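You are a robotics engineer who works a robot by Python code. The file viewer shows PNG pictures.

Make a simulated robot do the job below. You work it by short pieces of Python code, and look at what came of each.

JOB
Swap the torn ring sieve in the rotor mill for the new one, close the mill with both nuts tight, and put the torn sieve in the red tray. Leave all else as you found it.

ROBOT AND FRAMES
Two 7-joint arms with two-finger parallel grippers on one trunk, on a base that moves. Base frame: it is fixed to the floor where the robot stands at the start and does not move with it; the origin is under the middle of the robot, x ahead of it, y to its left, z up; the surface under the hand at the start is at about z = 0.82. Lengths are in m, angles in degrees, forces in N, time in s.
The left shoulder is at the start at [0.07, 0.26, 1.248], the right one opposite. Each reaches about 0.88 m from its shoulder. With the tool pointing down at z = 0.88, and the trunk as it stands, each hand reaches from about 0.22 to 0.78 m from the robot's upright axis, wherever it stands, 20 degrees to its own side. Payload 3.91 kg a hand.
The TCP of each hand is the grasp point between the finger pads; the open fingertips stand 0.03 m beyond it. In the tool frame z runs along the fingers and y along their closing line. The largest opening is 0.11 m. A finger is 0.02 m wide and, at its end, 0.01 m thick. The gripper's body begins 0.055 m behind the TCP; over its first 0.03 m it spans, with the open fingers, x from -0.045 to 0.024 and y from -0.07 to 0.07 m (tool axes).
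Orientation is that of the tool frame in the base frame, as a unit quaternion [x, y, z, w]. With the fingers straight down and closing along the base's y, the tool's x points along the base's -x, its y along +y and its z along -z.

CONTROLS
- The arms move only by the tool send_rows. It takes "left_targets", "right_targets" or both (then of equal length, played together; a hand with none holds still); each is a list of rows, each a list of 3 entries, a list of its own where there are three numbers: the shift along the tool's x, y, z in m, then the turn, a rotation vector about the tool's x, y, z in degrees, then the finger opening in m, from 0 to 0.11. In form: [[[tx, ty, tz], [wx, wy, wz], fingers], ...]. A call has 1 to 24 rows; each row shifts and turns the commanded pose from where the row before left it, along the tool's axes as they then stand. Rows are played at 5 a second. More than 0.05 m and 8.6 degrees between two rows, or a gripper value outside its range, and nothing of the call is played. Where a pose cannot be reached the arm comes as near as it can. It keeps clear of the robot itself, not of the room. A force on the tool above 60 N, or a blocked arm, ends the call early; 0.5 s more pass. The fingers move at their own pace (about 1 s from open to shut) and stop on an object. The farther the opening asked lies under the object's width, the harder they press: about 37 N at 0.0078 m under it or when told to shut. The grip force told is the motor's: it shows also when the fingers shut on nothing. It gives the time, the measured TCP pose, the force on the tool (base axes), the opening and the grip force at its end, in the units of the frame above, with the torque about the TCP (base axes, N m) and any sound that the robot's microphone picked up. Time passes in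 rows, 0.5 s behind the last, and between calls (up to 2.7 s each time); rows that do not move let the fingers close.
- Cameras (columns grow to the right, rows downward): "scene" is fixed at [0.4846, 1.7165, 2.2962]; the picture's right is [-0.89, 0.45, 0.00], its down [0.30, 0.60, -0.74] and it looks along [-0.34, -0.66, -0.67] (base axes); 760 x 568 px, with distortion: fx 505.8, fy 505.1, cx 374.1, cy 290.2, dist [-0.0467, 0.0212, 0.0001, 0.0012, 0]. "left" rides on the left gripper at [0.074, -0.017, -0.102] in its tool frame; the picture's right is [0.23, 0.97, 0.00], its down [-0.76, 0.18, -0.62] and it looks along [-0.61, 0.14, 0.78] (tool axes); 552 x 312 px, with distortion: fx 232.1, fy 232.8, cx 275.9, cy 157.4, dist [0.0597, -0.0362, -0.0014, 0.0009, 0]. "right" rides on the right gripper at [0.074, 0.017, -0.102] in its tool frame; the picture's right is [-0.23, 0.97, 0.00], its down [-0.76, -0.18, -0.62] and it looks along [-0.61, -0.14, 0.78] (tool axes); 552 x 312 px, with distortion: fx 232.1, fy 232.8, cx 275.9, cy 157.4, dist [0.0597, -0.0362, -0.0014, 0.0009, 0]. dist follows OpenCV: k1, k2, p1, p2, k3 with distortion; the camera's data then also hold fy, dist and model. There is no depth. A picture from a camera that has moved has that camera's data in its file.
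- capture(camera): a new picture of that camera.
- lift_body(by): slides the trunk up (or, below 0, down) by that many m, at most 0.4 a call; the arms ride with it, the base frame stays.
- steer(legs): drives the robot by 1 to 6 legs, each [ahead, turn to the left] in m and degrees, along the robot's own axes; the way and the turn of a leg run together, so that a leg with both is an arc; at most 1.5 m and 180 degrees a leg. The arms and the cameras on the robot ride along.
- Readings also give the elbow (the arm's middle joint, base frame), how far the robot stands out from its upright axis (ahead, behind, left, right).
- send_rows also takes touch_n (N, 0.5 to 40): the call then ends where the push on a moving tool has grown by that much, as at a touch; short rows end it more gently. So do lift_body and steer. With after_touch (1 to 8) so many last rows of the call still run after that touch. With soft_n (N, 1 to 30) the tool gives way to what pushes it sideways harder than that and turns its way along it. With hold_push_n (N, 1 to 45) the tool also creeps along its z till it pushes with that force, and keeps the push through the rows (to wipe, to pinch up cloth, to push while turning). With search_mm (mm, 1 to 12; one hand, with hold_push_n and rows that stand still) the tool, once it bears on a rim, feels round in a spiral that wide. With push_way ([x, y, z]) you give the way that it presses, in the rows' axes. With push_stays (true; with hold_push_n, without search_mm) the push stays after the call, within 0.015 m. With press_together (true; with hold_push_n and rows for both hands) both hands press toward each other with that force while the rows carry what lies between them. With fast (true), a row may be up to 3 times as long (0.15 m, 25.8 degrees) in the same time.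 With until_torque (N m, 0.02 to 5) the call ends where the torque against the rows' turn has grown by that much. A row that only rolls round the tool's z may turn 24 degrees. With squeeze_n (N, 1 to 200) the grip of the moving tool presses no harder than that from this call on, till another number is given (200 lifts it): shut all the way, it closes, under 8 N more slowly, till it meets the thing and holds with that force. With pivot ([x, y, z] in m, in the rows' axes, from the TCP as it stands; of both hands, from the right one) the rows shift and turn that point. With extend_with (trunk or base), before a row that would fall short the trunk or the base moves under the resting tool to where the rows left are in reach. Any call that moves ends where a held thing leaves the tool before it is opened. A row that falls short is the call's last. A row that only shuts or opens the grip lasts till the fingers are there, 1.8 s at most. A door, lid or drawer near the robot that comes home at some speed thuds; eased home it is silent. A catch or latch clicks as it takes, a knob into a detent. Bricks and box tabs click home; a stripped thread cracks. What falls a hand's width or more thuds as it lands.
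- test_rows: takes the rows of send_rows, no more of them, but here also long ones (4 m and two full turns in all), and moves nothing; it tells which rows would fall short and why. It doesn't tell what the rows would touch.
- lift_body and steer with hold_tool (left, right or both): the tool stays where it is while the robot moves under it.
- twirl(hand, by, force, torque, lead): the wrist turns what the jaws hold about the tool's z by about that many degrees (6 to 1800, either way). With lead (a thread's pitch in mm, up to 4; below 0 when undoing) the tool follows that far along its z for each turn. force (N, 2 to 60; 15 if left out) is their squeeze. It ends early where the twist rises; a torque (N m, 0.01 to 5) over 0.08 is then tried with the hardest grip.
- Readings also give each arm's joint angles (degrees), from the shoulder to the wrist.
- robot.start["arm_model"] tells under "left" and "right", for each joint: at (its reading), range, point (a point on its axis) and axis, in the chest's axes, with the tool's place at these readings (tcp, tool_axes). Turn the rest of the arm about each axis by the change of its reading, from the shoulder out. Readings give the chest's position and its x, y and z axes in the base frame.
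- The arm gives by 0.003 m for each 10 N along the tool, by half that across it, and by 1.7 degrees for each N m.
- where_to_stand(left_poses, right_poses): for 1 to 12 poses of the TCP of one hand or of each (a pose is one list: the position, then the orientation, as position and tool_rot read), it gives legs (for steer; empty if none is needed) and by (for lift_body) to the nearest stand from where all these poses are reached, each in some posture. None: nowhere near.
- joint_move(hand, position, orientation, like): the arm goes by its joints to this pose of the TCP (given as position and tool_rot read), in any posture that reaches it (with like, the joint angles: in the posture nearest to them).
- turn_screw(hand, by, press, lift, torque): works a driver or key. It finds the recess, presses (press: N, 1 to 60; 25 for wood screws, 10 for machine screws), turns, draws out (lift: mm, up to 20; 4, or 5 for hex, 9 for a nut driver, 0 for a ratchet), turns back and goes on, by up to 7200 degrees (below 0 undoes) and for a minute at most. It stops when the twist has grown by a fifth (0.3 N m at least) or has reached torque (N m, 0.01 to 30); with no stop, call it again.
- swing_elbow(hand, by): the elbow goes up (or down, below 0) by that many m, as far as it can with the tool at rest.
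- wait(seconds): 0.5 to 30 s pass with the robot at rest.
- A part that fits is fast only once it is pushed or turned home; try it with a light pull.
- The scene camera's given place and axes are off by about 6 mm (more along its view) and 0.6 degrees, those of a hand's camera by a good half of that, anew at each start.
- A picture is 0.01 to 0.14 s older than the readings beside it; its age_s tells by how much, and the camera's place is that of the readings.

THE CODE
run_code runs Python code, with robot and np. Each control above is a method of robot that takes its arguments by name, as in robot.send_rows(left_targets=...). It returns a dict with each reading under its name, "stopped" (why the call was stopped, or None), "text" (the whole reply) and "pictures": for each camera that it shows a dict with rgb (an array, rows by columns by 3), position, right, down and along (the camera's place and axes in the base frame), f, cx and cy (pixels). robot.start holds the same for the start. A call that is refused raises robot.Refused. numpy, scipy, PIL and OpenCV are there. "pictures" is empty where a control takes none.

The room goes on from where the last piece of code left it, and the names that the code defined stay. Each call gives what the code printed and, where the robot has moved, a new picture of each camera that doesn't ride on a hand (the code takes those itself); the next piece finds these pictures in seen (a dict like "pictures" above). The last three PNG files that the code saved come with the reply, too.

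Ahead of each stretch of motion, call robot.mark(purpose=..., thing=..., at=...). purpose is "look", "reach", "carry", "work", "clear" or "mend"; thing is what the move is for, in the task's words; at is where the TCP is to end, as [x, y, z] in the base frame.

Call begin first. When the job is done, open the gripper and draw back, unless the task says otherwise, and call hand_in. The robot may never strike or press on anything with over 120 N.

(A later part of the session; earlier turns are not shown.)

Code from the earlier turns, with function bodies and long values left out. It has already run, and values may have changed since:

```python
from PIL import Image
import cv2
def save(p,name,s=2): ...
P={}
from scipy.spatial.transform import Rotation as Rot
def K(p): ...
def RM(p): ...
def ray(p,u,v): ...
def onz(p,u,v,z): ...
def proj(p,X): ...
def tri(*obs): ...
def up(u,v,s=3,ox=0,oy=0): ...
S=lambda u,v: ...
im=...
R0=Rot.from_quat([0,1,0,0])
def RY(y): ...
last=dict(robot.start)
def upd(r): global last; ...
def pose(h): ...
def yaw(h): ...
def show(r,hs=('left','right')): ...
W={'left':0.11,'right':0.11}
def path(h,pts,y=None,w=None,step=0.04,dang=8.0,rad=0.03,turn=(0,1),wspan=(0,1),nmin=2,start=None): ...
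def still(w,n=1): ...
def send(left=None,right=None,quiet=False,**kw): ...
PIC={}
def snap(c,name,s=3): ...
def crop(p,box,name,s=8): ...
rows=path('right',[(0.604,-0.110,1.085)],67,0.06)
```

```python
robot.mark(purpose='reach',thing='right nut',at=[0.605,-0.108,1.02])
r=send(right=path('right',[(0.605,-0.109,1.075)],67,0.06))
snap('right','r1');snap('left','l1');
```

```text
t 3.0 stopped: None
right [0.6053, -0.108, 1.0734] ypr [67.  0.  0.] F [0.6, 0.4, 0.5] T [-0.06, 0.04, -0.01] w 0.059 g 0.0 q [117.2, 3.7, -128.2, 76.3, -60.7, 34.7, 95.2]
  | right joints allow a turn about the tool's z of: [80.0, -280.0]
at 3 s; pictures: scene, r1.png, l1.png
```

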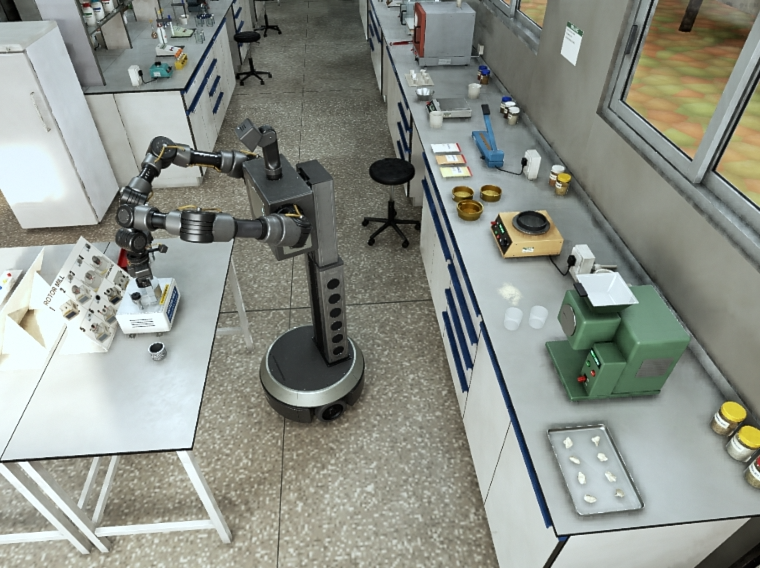

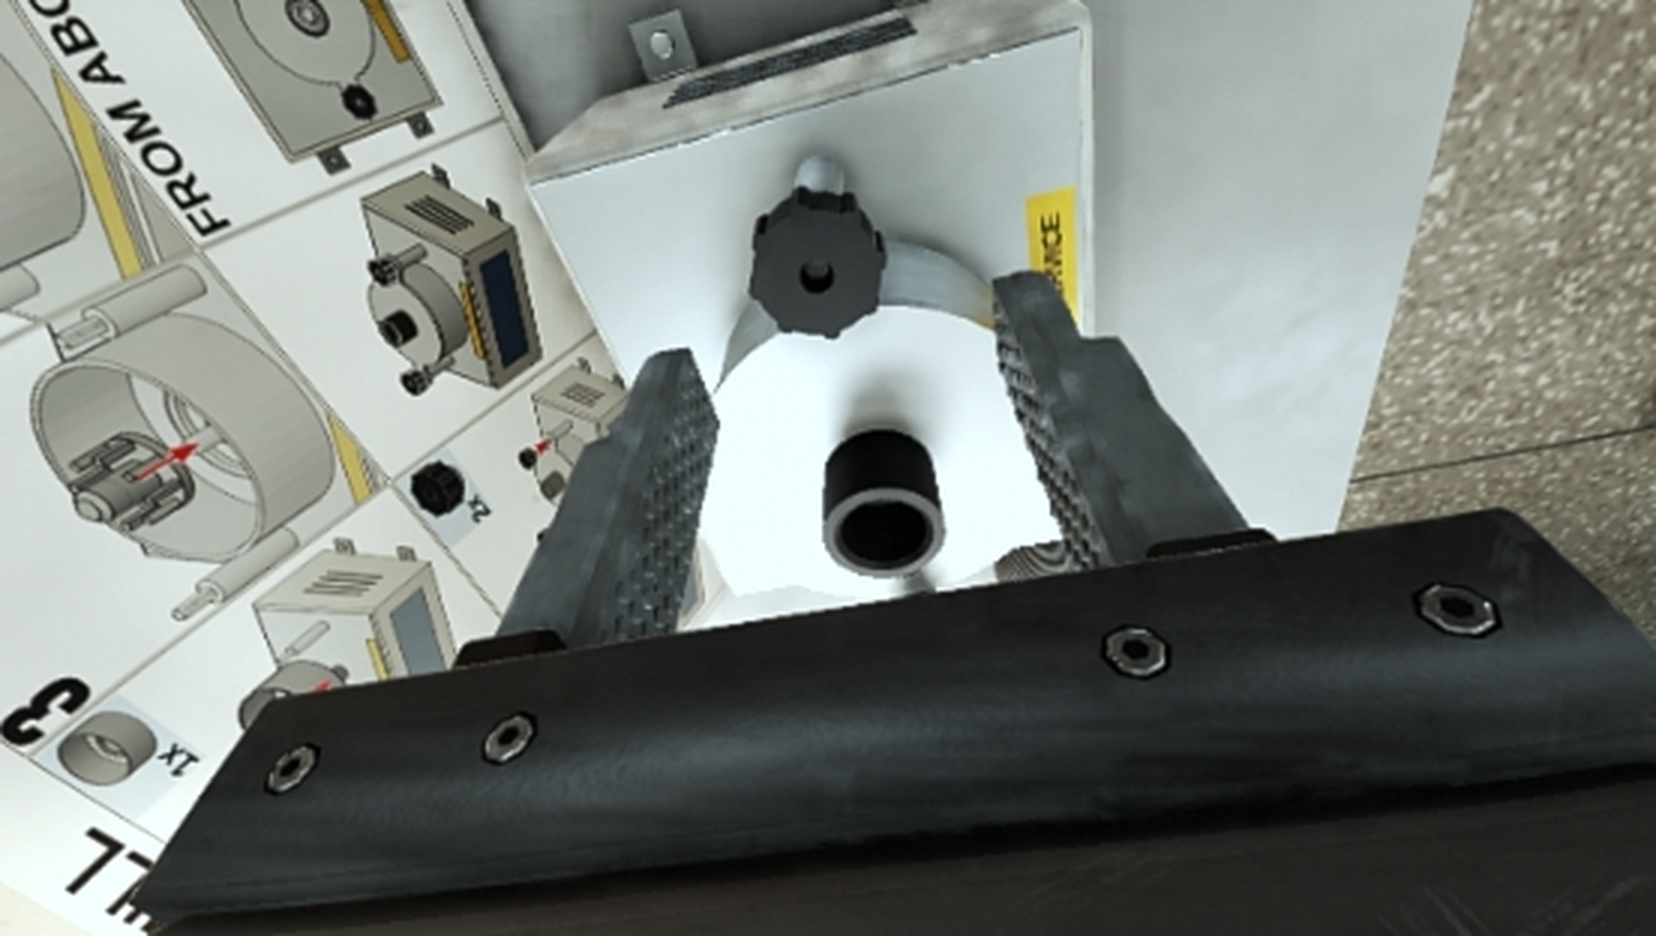

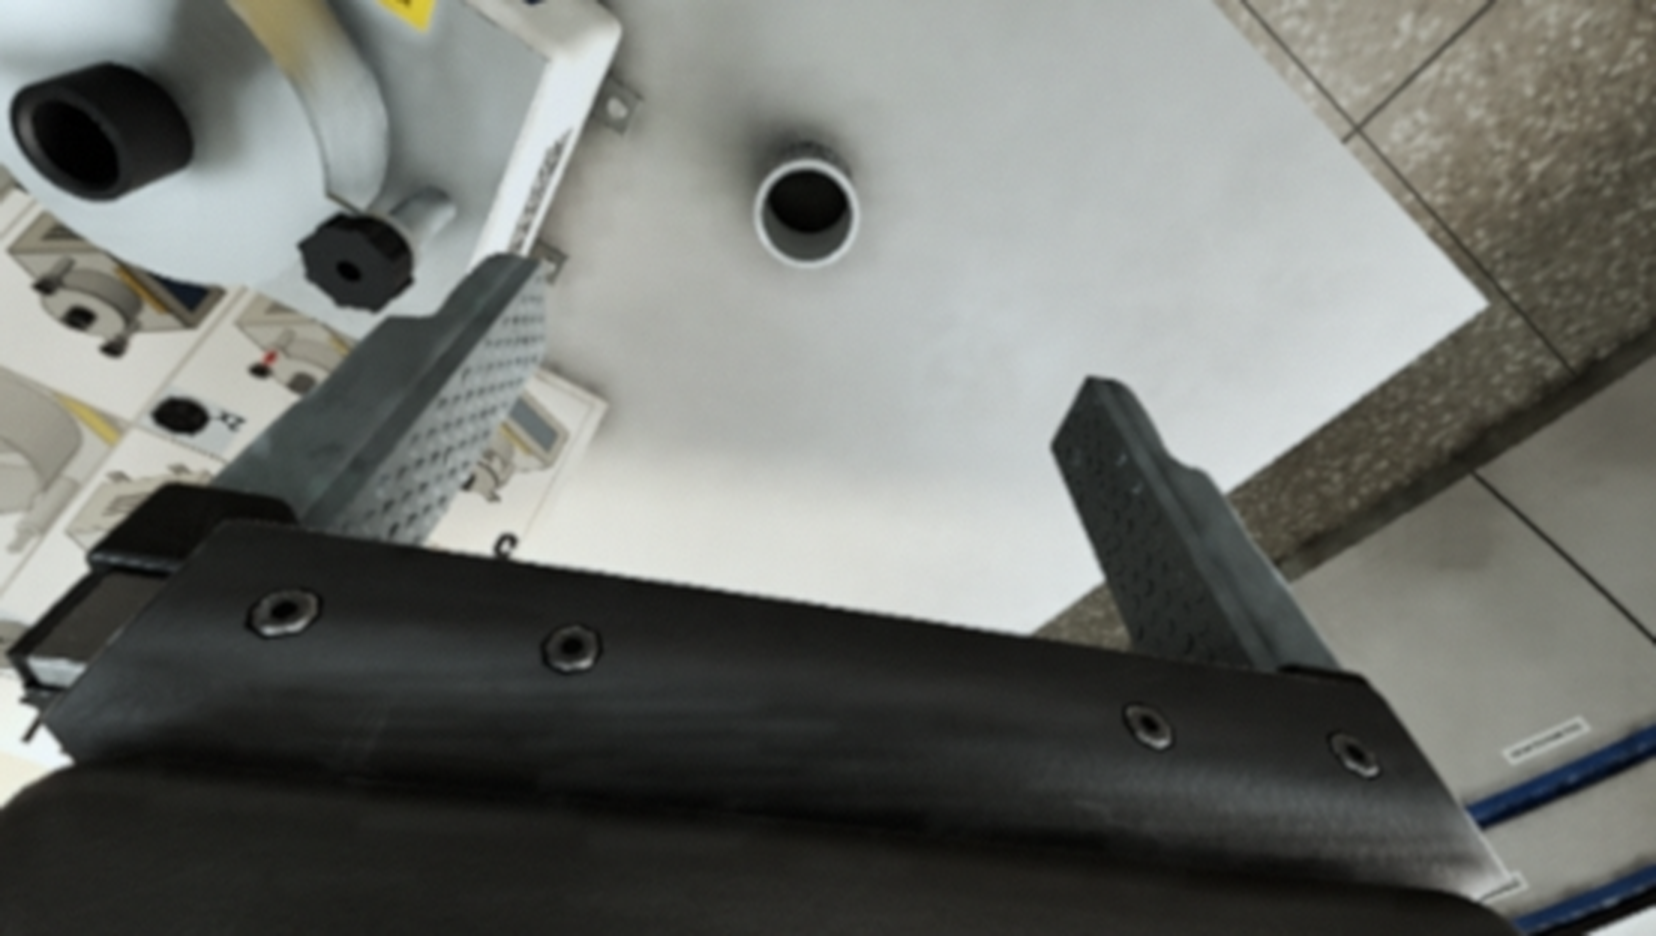

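```python
r0,r1,l0,l1=[PIC[k] for k in ['r0','r1','l0','l1']]
print('nut',tri((r0,*up(563,462,10,420,10)),(r1,*up(816,276))))
print('bolt',tri((r0,*up(1074,177)),(r1,*up(662,45))))
print('inlet',tri((l0,*up(222,338,9,0,10)),(r1,*up(884,532))))
print('card nut',tri((r0,*up(1010,384)),(r1,*up(359,101))))
print('card inlet',tri((r0,*up(964,378)),(r1,*up(307,12))))
print('card 2x',tri((l0,*up(181,415)),(r1,*up(437,488))))
print(r1['position'],r1['tcp'][0],r1['tcp'][1].inv().apply(r1['position']-r1['tcp'][0]))
for p in [r0,l0,l1]: print(p['tcp'][0],p['tcp'][1].inv().apply(p['position']-p['tcp'][0]))
def draw(p,pts,name,box=None,s=4,col=(255,0,0),rad=1):
    box=box or (0,0,p['rgb'].shape[1],p['rgb'].shape[0])
    im=Image.fromarray(p['rgb']).crop(box); im=np.array(im.resize((im.width*s,im.height*s),Image.BICUBIC))
    for u,v in proj(p,np.array(pts)):
        cv2.circle(im,(int(round((u-box[0]+.5)*s-.5)),int(round((v-box[1]+.5)*s-.5))),rad,col,-1)
    Image.fromarray(im).save(name)
def circ(c,r,n=48): 
    a=np.linspace(0,2*np.pi,n,endpoint=False); return np.array(c)+np.c_[r*np.cos(a),r*np.sin(a),0*a]
def tips(p):
    t,R=p['tcp'];w=p['w']
    return t+R.apply([[x,s*(w/2+d),z] for x in(-.01,0,.01) for s in(-1,1) for d in (0,.01) for z in (0.03,)]+[[x,s*w/2,0] for x in(-.01,.01) for s in(-1,1)])
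draw(r1,tips(r1),'a.png',(170,40,410,220),6,rad=3)
draw(r0,tips(r0),'b.png',(130,50,450,220),5,rad=3)
draw(l0,tips(l0),'c.png',(100,50,420,220),5,rad=3)
```

```text
nut (array([ 0.599 , -0.1206,  1.0289]), [0.001, 0.001])
bolt (array([ 0.6378, -0.1736,  0.8569]), [0.0004, 0.0004])
inlet (array([ 0.6378, -0.037 ,  1.0173]), [0.0022, 0.0022])
card nut (array([ 0.7222, -0.2215,  0.9073]), [0.0004, 0.0004])
card inlet (array([ 0.7122, -0.2458,  0.9074]), [0.0005, 0.0005])
card 2x (array([ 0.8205, -0.1098,  0.936 ]), [0.0012, 0.0012])
[ 0.5613 -0.1699  1.177 ] [ 0.6053 -0.108   1.0734] [ 0.07417176  0.0163144  -0.1036    ]
[ 0.5737 -0.2908  1.1399] [ 0.0725  0.0178 -0.1025]
[0.5988 0.2032 1.1606] [ 0.07176766 -0.01624357 -0.1014    ]
[0.5991 0.2036 1.1603] [ 0.07176766 -0.01624357 -0.1014    ]
at 3 s; pictures: a.png, b.png, c.png
```

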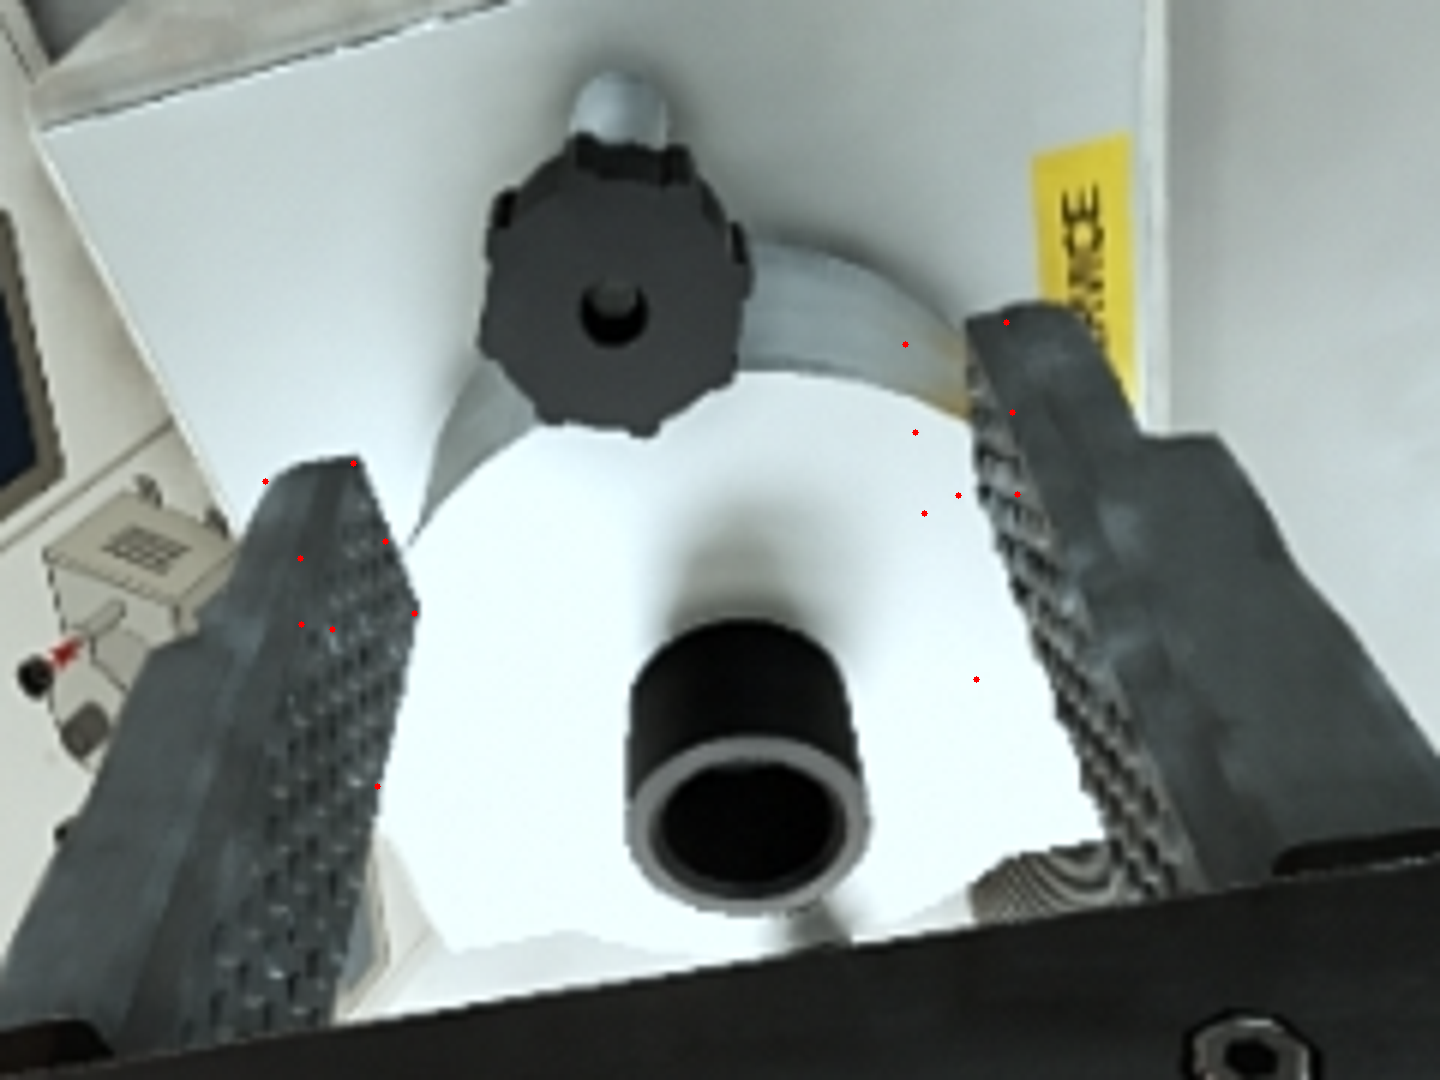

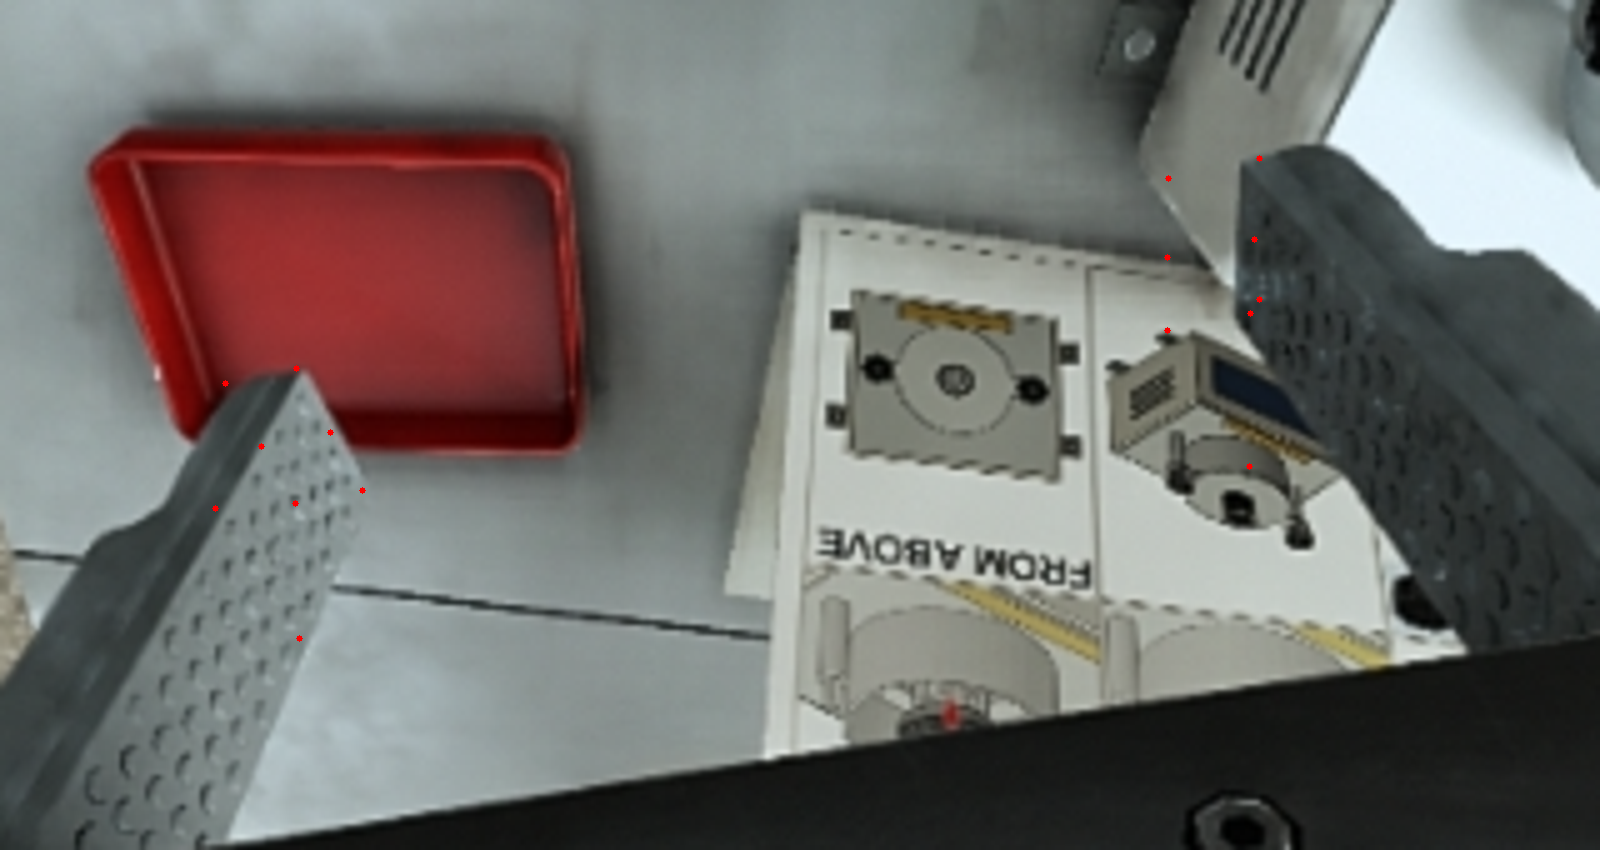

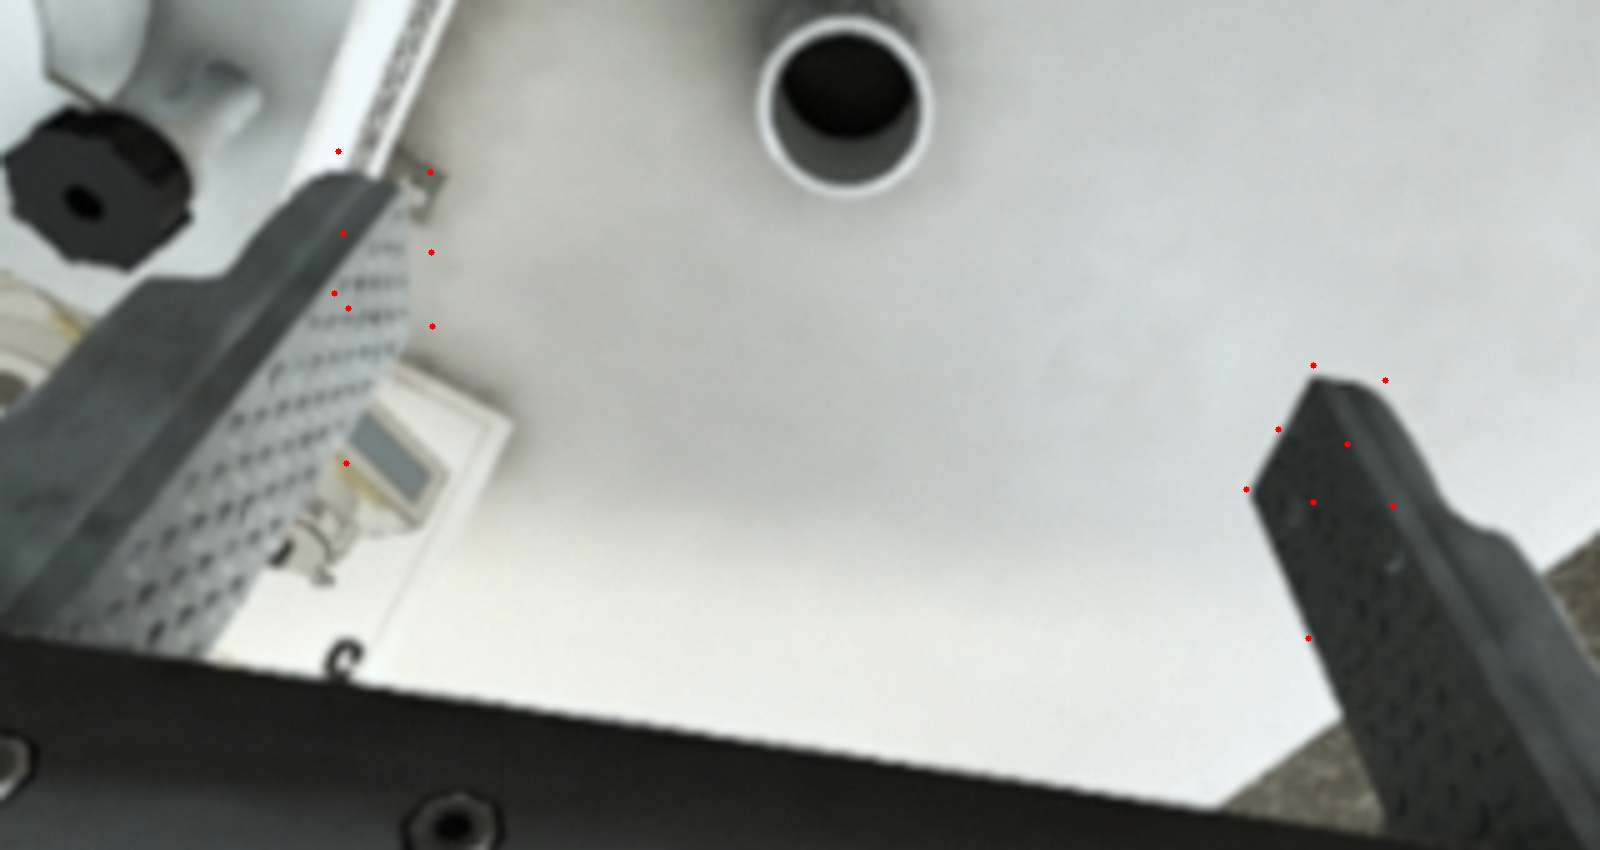

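```python
from PIL import ImageDraw
def sheet(items,name,half=12,s=12,cols=5):
    n=len(items);T=2*half*s;im=Image.new('RGB',(cols*(T+4),((n-1)//cols+1)*(T+4)))
    for i,(k,u,v,lab) in enumerate(items):
        M=np.array([[1/s,0,u-(T/2)/s],[0,1/s,v-(T/2)/s]])
        t=cv2.warpAffine(PIC[k]['rgb'],M,(T,T),flags=cv2.INTER_CUBIC|cv2.WARP_INVERSE_MAP).astype(float)
        lo,hi=np.percentile(t,[.5,99.5]);t=(np.clip((t-lo)/(hi-lo+1e-6),0,1)**.8*255).astype(np.uint8)
        t=Image.fromarray(t);d=ImageDraw.Draw(t);c=T//2
        d.line([c-8,c,c+8,c],fill='red');d.line([c,c-8,c,c+8],fill='red');d.text((3,3),k+' '+lab,fill=(0,255,0))
        im.paste(t,((i%cols)*(T+4),(i//cols)*(T+4)))
    im.save(name)
PIC['s0']=P['scene'];P['scene']['cam']='scene'
G=[('l0',*up(284,611),'so-'),('l0',*up(571,648),'si-'),('l0',*up(1148,725),'si+'),('l0',*up(1355,753),'so+'),
('r0',*up(292,768),'so-'),('r0',*up(509,738),'si-'),('r0',*up(1135,651),'si+'),('r0',*up(1457,608),'so+'),
('l0',*up(405,181,5,100,50),'t+-'),('l0',*up(410,330,5,100,50),'t--'),('l0',*up(1315,375,5,100,50),'t++'),('l0',*up(1252,490,5,100,50),'t-+'),
('r0',*up(304,368,5,130,50),'t+-'),('r0',*up(366,482,5,130,50),'t--'),('r0',*up(1240,162,5,130,50),'t++'),('r0',*up(1235,310,5,130,50),'t-+'),
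('r1',*up(361,456,6,170,40),'t+-'),('r1',*up(420,605,6,170,40),'t--'),('r1',*up(966,317,6,170,40),'t++'),('r1',*up(977,480,6,170,40),'t-+')]
sheet(G,'a.png',half=15,s=10)
crop(r0,(280,0,440,200),'b.png',7);crop(r1,(0,0,240,200),'c.png',6)
```

```text
at 3 s; pictures: a.png, b.png, c.png
```

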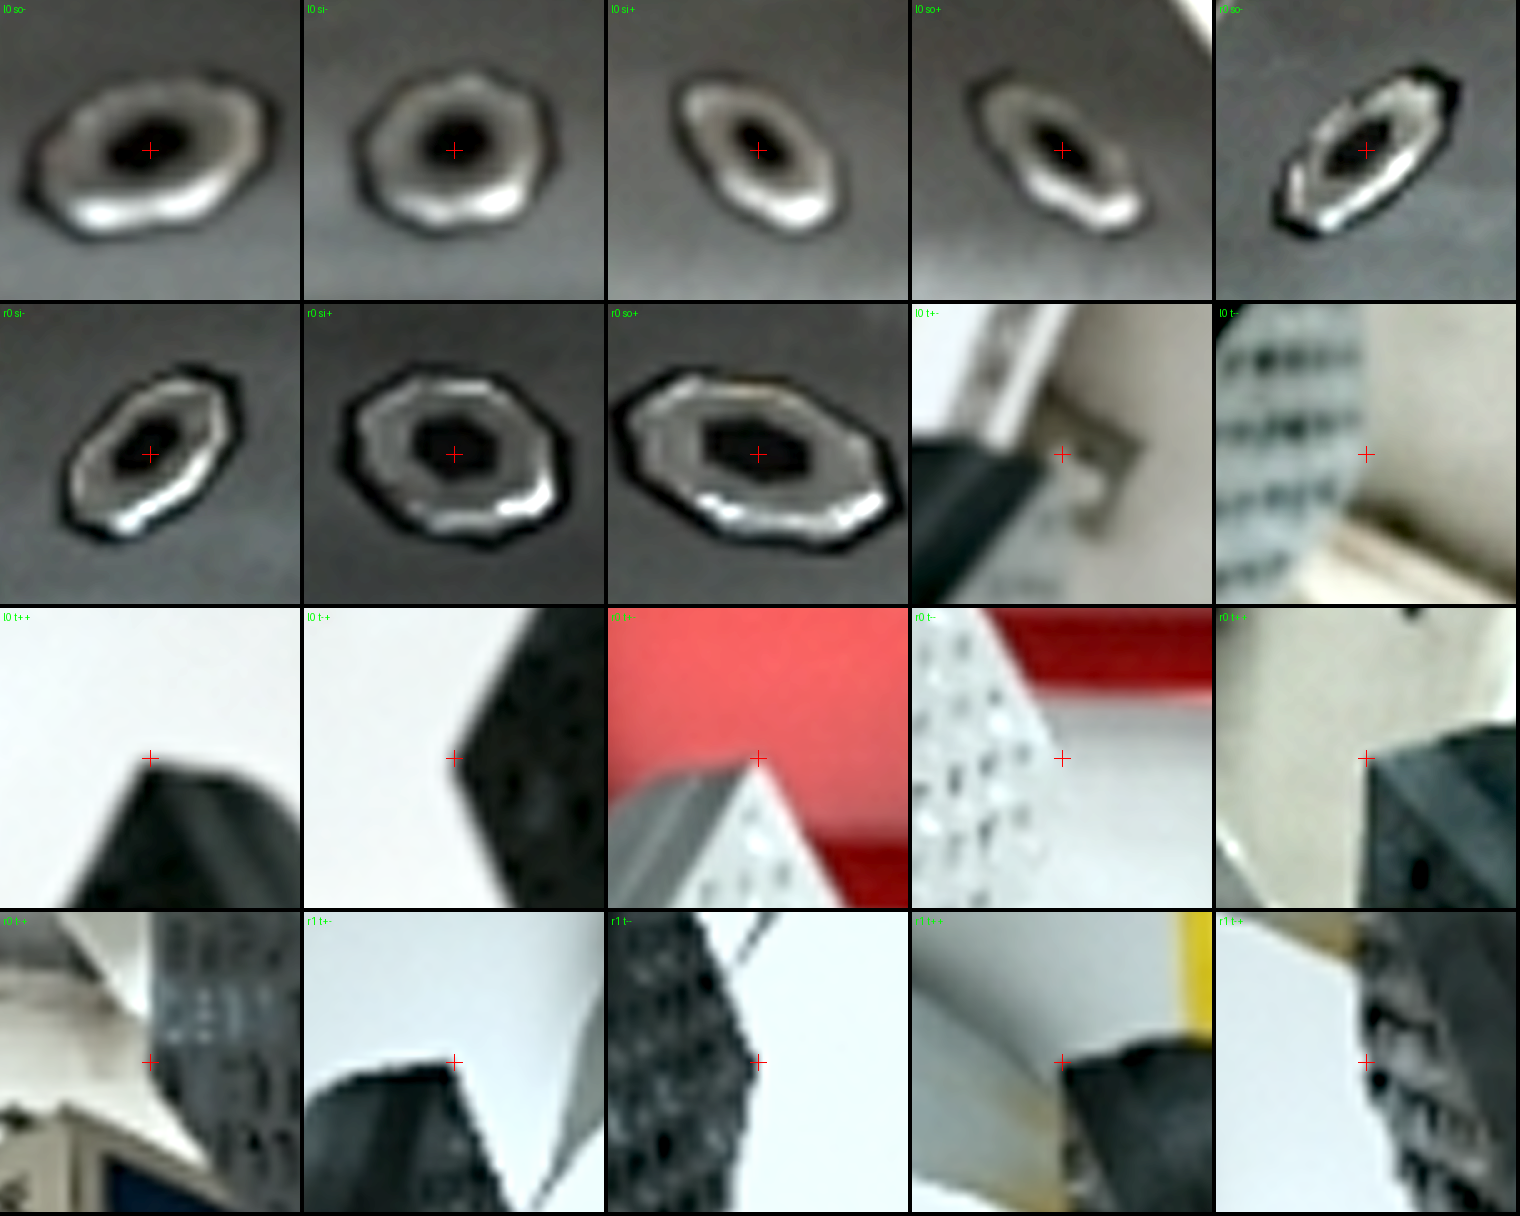

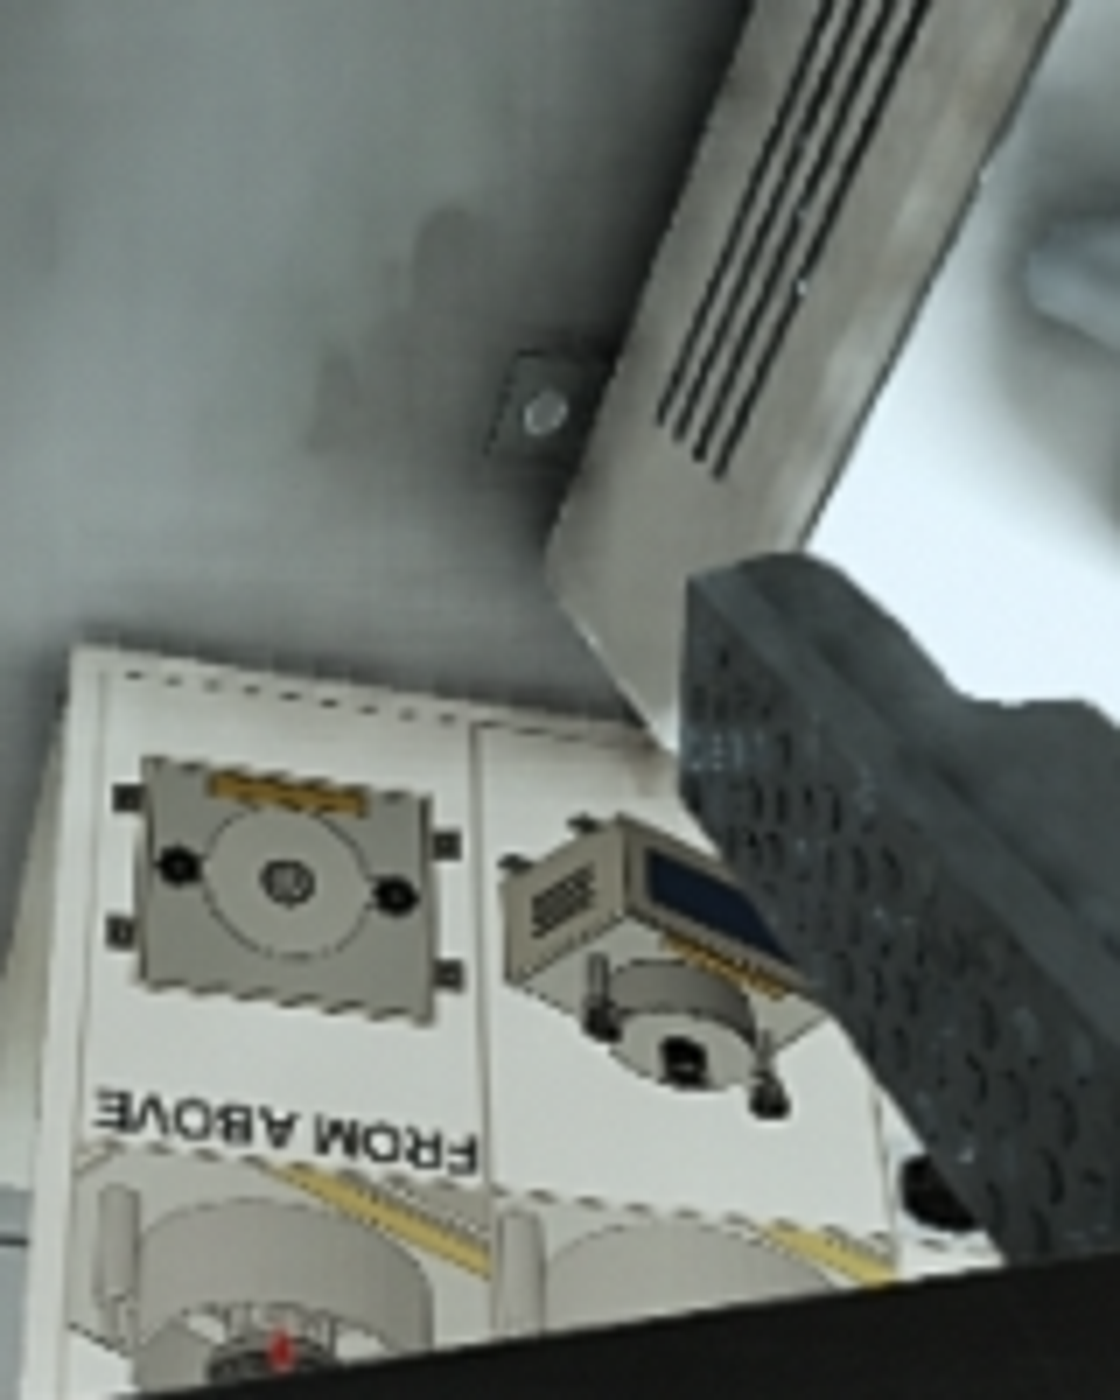

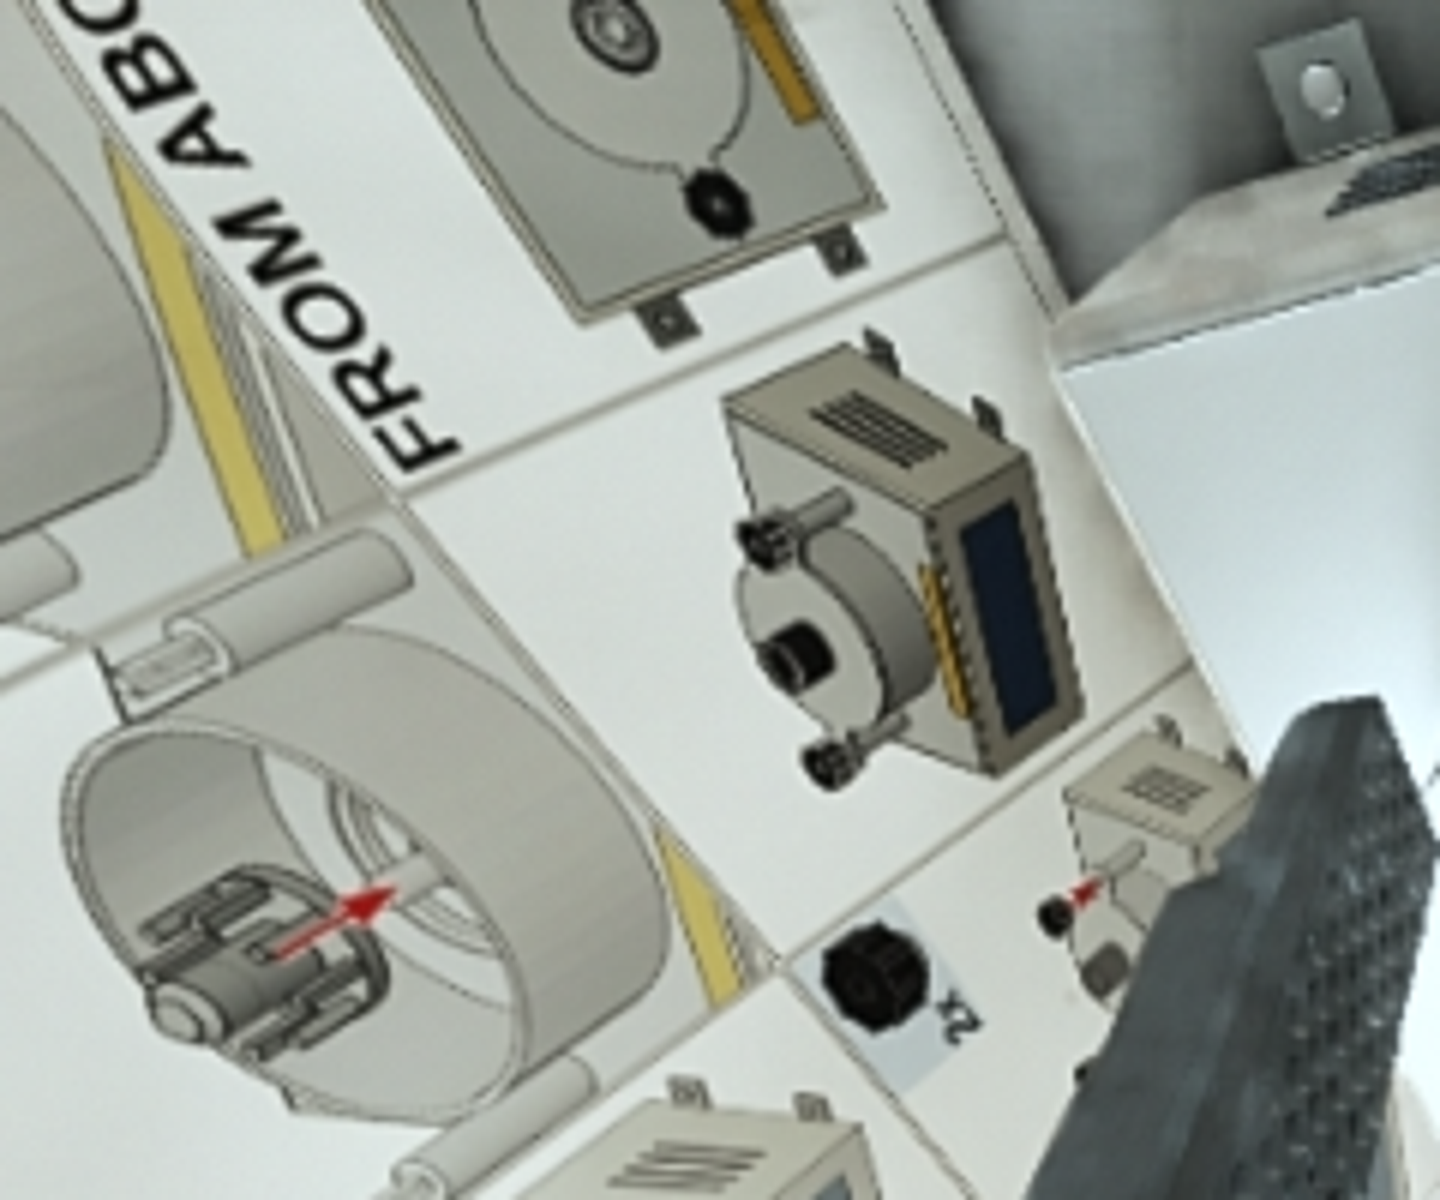

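```python
from scipy.optimize import least_squares
dG=[(0,-.3),(.2,-.3),(.2,-.3),(.2,-.3),(-.6,-.3),(-.3,-.3),(0,-.4),(-.2,-.5),(-.5,.3),(0,.8),(-.4,0),(0,.5),(0,0),(0,0),(0,0),(0,1),(0,0),(0,0),(-.2,0),(0,1.5)]
GO=[(k,u+d[0],v+d[1],lab) for (k,u,v,lab),d in zip(G,dG)]
B=lambda u,v:('r0',*up(u,v,7,280,0)); C=lambda u,v:('r1',*up(u,v,6,0,0)); L9=lambda u,v:('l0',*up(u,v,9,0,10)); 
U=lambda k,u,v:(k,*up(u,v))
OBS={'cn':[B(396,896),C(718,204)],'ci':[B(288,884),C(615,28)],'f1':[B(447,846),C(842,251)],'f2':[B(449,975),C(670,321)],
'7r':[B(602,1020),C(765,542),L9(137,768)],'7l':[B(768,1098),C(832,763),U('l0',114,347)],'7i':[B(685,1062),C(797,656),L9(240,865)],
'bolt':[B(545,412),C(1326,89)],'vent':[B(718,476),C(1329,214)],'g1':[B(476,725),C(1005,238)],'g2':[B(492,1190),C(402,494)],
'2x':[C(876,976),U('l0',181,415),('s0',*S(587,585))],'6r':[C(1056,916),U('l0',261,371)],
'nutR':[('r0',*up(563,462,10,420,10)),('r1',*up(614,314,6,170,40))],
'inlet':[L9(220,338),('r1',*up(749,826,6,170,40))],
'nutL':[L9(1051,724),('s0',*S(815,572))],'sieve':[('l0',*up(846,107,5,100,50)),('s0',*S(940,884))]}
NOM={'left':np.array([0.074,-0.017,-0.102]),'right':np.array([0.074,0.017,-0.102])}
def corr(p,cal,dp=np.zeros(3)):
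    q=dict(p);d=cal[p['cam']];M=RM(p)
    if p['cam']=='scene':
        q['position']=p['position']+d[:3]; M2=Rot.from_rotvec(d[3:]).apply(M)
    else:
        t,R=p['tcp']
        q['position']=0.6*p['position']+0.4*(t+R.apply(NOM[p['cam']]))+R.apply(d[:3])+dp
        M2=Rot.from_rotvec(R.apply(d[3:])).apply(M)
    q['right'],q['down'],q['along']=M2; return q
def toolcam(p,cal):
    q=dict(p);d=cal[p['cam']];t,R=p['tcp']
    q['position']=NOM[p['cam']]+d[:3]; q['right'],q['down'],q['along']=Rot.from_rotvec(d[3:]).apply(R.inv().apply(RM(p))); return q
def BA(extra=None,verbose=True):
    global CAL,XP,DP
    names=list(OBS); views=sorted({o[0] for v in OBS.values() for o in v if PIC[o[0]]['cam']!='scene'})
    X0=np.array([tri(*[(PIC[k],u,v) for k,u,v in OBS[n]])[0] for n in names])
    g0=np.array([.024,.045,-.062,.024,.022,-.062,.01,0,.03])
    x0=np.r_[np.zeros(18),g0,np.zeros(3*len(views)),X0.ravel()]
    def un(x):
        return {'left':x[:6],'right':x[6:12],'scene':x[12:18]},x[18:27],dict(zip(views,x[27:27+3*len(views)].reshape(-1,3))),dict(zip(names,x[27+3*len(views):].reshape(-1,3)))
    def f(x,rep=False):
        cal,g,dp,X=un(x);res=[]
        for c in ['left','right']: res+=[cal[c][:3]/.0025,cal[c][3:]/np.radians(.3)]
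        res+=[cal['scene'][:3]/.007,cal['scene'][3:]/np.radians(.6),(g[6:]-g0[6:])/[.001,.002,.002]]
        for k in views: res.append(dp[k]/.0006)
        tc={k:toolcam(PIC[k],cal) for k in {o[0] for o in GO}}
        for k,u,v,lab in GO:
            sg=1 if lab[2]=='+' else -1
            if lab[0]=='s': a=g[:3] if lab[1]=='o' else g[3:6]; Y=[a[0],sg*a[1],a[2]]; s=.4
            else: Y=[g[6]*(1 if lab[1]=='+' else -1),sg*(PIC[k]['w']/2+g[7]),g[8]]; s=.8
            e=proj(tc[k],Y)[0]-[u,v]; res.append(e/s)
            if rep and np.abs(e).max()>.9: print(k,lab,e.round(1))
        for k in {o[0] for v in OBS.values() for o in v}:
            q=corr(PIC[k],cal,dp.get(k,0)); it=[(n,o) for n in names for o in OBS[n] if o[0]==k]
            e=proj(q,np.array([X[n] for n,o in it]))-np.array([o[1:] for n,o in it]); res.append(e.ravel()/.4)
            if rep:
                for (n,o),ee in zip(it,e):
                    if np.abs(ee).max()>.7: print(n,k,ee.round(1))
        if extra: res.append(np.array(extra(X)))
        return np.concatenate(res)
    s=least_squares(f,x0,x_scale=.001,loss='soft_l1',f_scale=2,max_nfev=25); f(s.x,True)
    CAL,g,DP,XP=un(s.x); sd=un(np.sqrt(np.diag(np.linalg.inv(s.jac.T@s.jac))))
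    for c in CAL: print(c,(CAL[c][:3]*1e3).round(1),np.degrees(CAL[c][3:]).round(2),'+-',(sd[0][c][:3]*1e3).round(1))
    print('g',g.round(4),'cost',s.cost,{k:(v*1e3).round(1).tolist() for k,v in DP.items()})
    for n in names:
        if verbose is True or n in verbose: print(n,XP[n].round(4),(sd[3][n]*1e3).round(1))
ex=lambda X:[(X['nutL'][2]-X['nutR'][2])/.0005,*((X['nutL'][:2]+X['nutR'][:2])/2-X['inlet'][:2])/.001]
BA(); BA(ex,['nutL','nutR','inlet','sieve','bolt'])
```

```text
l0 t-- [ 0.  -0.9]
r0 t-- [0.9 1.3]
r1 t+- [-1.4 -0.3]
r1 t-- [-1.  0.]
g2 r0 [-0.1 -0.7]
left [-1.1  1.5 -0.2] [-0.3  -0.06  0.32] +- [0.7 0.4 1.5]
right [-4.2 -3.8  2.7] [0.13 0.05 0.2 ] +- [0.7 0.4 1.5]
scene [ 2.6 -2.4  0.8] [-0.16 -0.06  0.2 ] +- [6.6 6.8 6.8]
g [ 0.0241  0.0456 -0.0672  0.024   0.025  -0.0673  0.0095  0.0014  0.0286] cost 17.59256013604002 {'l0': [0.2, 0.1, 0.1], 'r0': [-0.2, -0.0, -0.2], 'r1': [-0.0, -0.0, 0.0]}
cn [ 0.7406 -0.2242  0.8816] [2.  0.8 3.2]
ci [ 0.73   -0.2503  0.8816] [1.9 0.9 3.1]
f1 [ 0.7377 -0.2082  0.8666] [2.1 0.8 3.5]
f2 [ 0.756  -0.2154  0.8979] [2.2 0.8 3.1]
7r [ 0.773  -0.181   0.9065] [1.7 0.8 2.2]
7l [ 0.7956 -0.1452  0.9192] [1.7 0.8 2.1]
7i [ 0.785  -0.1632  0.9129] [1.7 0.8 2.2]
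bolt [ 0.6498 -0.1724  0.8265] [1.5 0.7 4. ]
vent [ 0.6447 -0.1579  0.9003] [1.3 0.7 3.1]
g1 [ 0.7236 -0.1932  0.8354] [2.2 0.8 4. ]
g2 [ 0.7828 -0.2179  0.947 ] [2.3 0.8 2.7]
2x [ 0.8212 -0.1092  0.9355] [1.8 0.8 2.1]
6r [ 0.8088 -0.0863  0.8994] [1.7 0.9 2.2]
nutR [ 0.6098 -0.1128  1.008 ] [1.  1.  2.5]
inlet [ 0.6402 -0.037   1.0158] [0.8 0.8 1.7]
nutL [0.6712 0.0391 1.008 ] [2.3 2.2 4. ]
sieve [0.6573 0.2076 0.8716] [1.6 1.1 3.7]
l0 t+- [1.2 0.6]
r0 t-- [0.7 1.2]
r1 t+- [-2.3 -0.2]
r1 t-- [-2.   0.2]
7r r1 [0.7 0.1]
7r r0 [-1.   0.3]
7l r0 [-0.9 -0. ]
7i r0 [-1.2  0.1]
g2 r0 [ 0.2 -1. ]
left [ 0.2  1.9 -3.8] [-0.07  0.13  0.62] +- [0.8 0.5 1.6]
right [-3.  -4.  -0.8] [-0.05  0.27  0.03] +- [0.7 0.4 1.6]
scene [ 1.3 -0.9  2.1] [-0.27 -0.17 -0.01] +- [6.5 6.7 6.9]
g [ 0.0246  0.0462 -0.07    0.025   0.0251 -0.0704  0.0097  0.0026  0.0285] cost 57.175898925009754 {'l0': [-0.2, -0.3, 0.4], 'r0': [0.5, 0.9, -0.5], 'r1': [-2.2, -0.1, 0.9]}
bolt [ 0.6417 -0.1741  0.8473] [1.8 0.8 4.5]
nutR [ 0.6047 -0.1164  1.0187] [1.2 1.1 2.5]
inlet [ 0.6364 -0.0386  1.02  ] [1.1 0.8 1.8]
nutL [0.6657 0.0398 1.0158] [1.7 1.3 2.7]
sieve [0.6544 0.2052 0.8742] [1.7 1.1 3.7]
at 3 s; pictures: none, as the robot has not moved
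```

```python
import inspect
_ls=least_squares
def least_squares(f,x0,**k):
    s=_ls(f,x0,method='lm',x_scale=np.full(len(x0),.001)); k['max_nfev']=30
    return _ls(f,s.x,**k)
BA(ex,['nutL','nutR','inlet','sieve','bolt'])
def Q(k): return corr(PIC[k],CAL,DP.get(k,0))
nR,nL,I=XP['nutR'],XP['nutL'],XP['inlet']
def at(p,z): return np.array([p[0],p[1],z])
pts=np.vstack([circ(nR,.018),circ(nR-[0,0,.016],.018),circ(nR,.0045,16),circ(nL,.018),circ(nL-[0,0,.016],.018),circ(I,.018),circ(at(I,.988),.018),circ(at(I,.988),.065,120),circ(at(nR,.93),.008,24),circ(at(nL,.93),.008,24),circ(at(I,.93),.062,120)])
draw(Q('r0'),pts,'a.png',(400,0,552,120),9);draw(Q('l0'),pts,'b.png',(0,0,170,120),9);draw(Q('r1'),pts,'c.png',(200,30,380,220),6)
```

```text
l0 t-- [ 0.  -0.9]
r0 t-- [0.9 1.3]
r1 t+- [-1.4 -0.3]
r1 t-- [-1.  0.]
g2 r0 [-0.1 -0.7]
left [-1.1  1.5 -0.2] [-0.3  -0.07  0.32] +- [0.7 0.4 1.5]
right [-4.2 -3.8  2.7] [0.13 0.04 0.2 ] +- [0.7 0.4 1.5]
scene [ 2.6 -2.4  0.8] [-0.16 -0.06  0.2 ] +- [6.6 6.8 6.8]
g [ 0.0241  0.0456 -0.0672  0.024   0.025  -0.0673  0.0095  0.0014  0.0286] cost 17.6352194724059 {'l0': [0.2, 0.1, 0.1], 'r0': [-0.2, -0.0, -0.2], 'r1': [-0.1, -0.0, 0.0]}
bolt [ 0.6498 -0.1724  0.8265] [1.4 0.7 3.9]
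nutR [ 0.6097 -0.1129  1.0082] [0.9 0.9 2.2]
inlet [ 0.6402 -0.037   1.0158] [0.8 0.7 1.7]
nutL [0.6711 0.0392 1.0082] [1.3 1.  2.2]
sieve [0.6572 0.2076 0.8717] [1.5 1.1 3.4]
at 3 s; pictures: a.png, b.png, c.png
```

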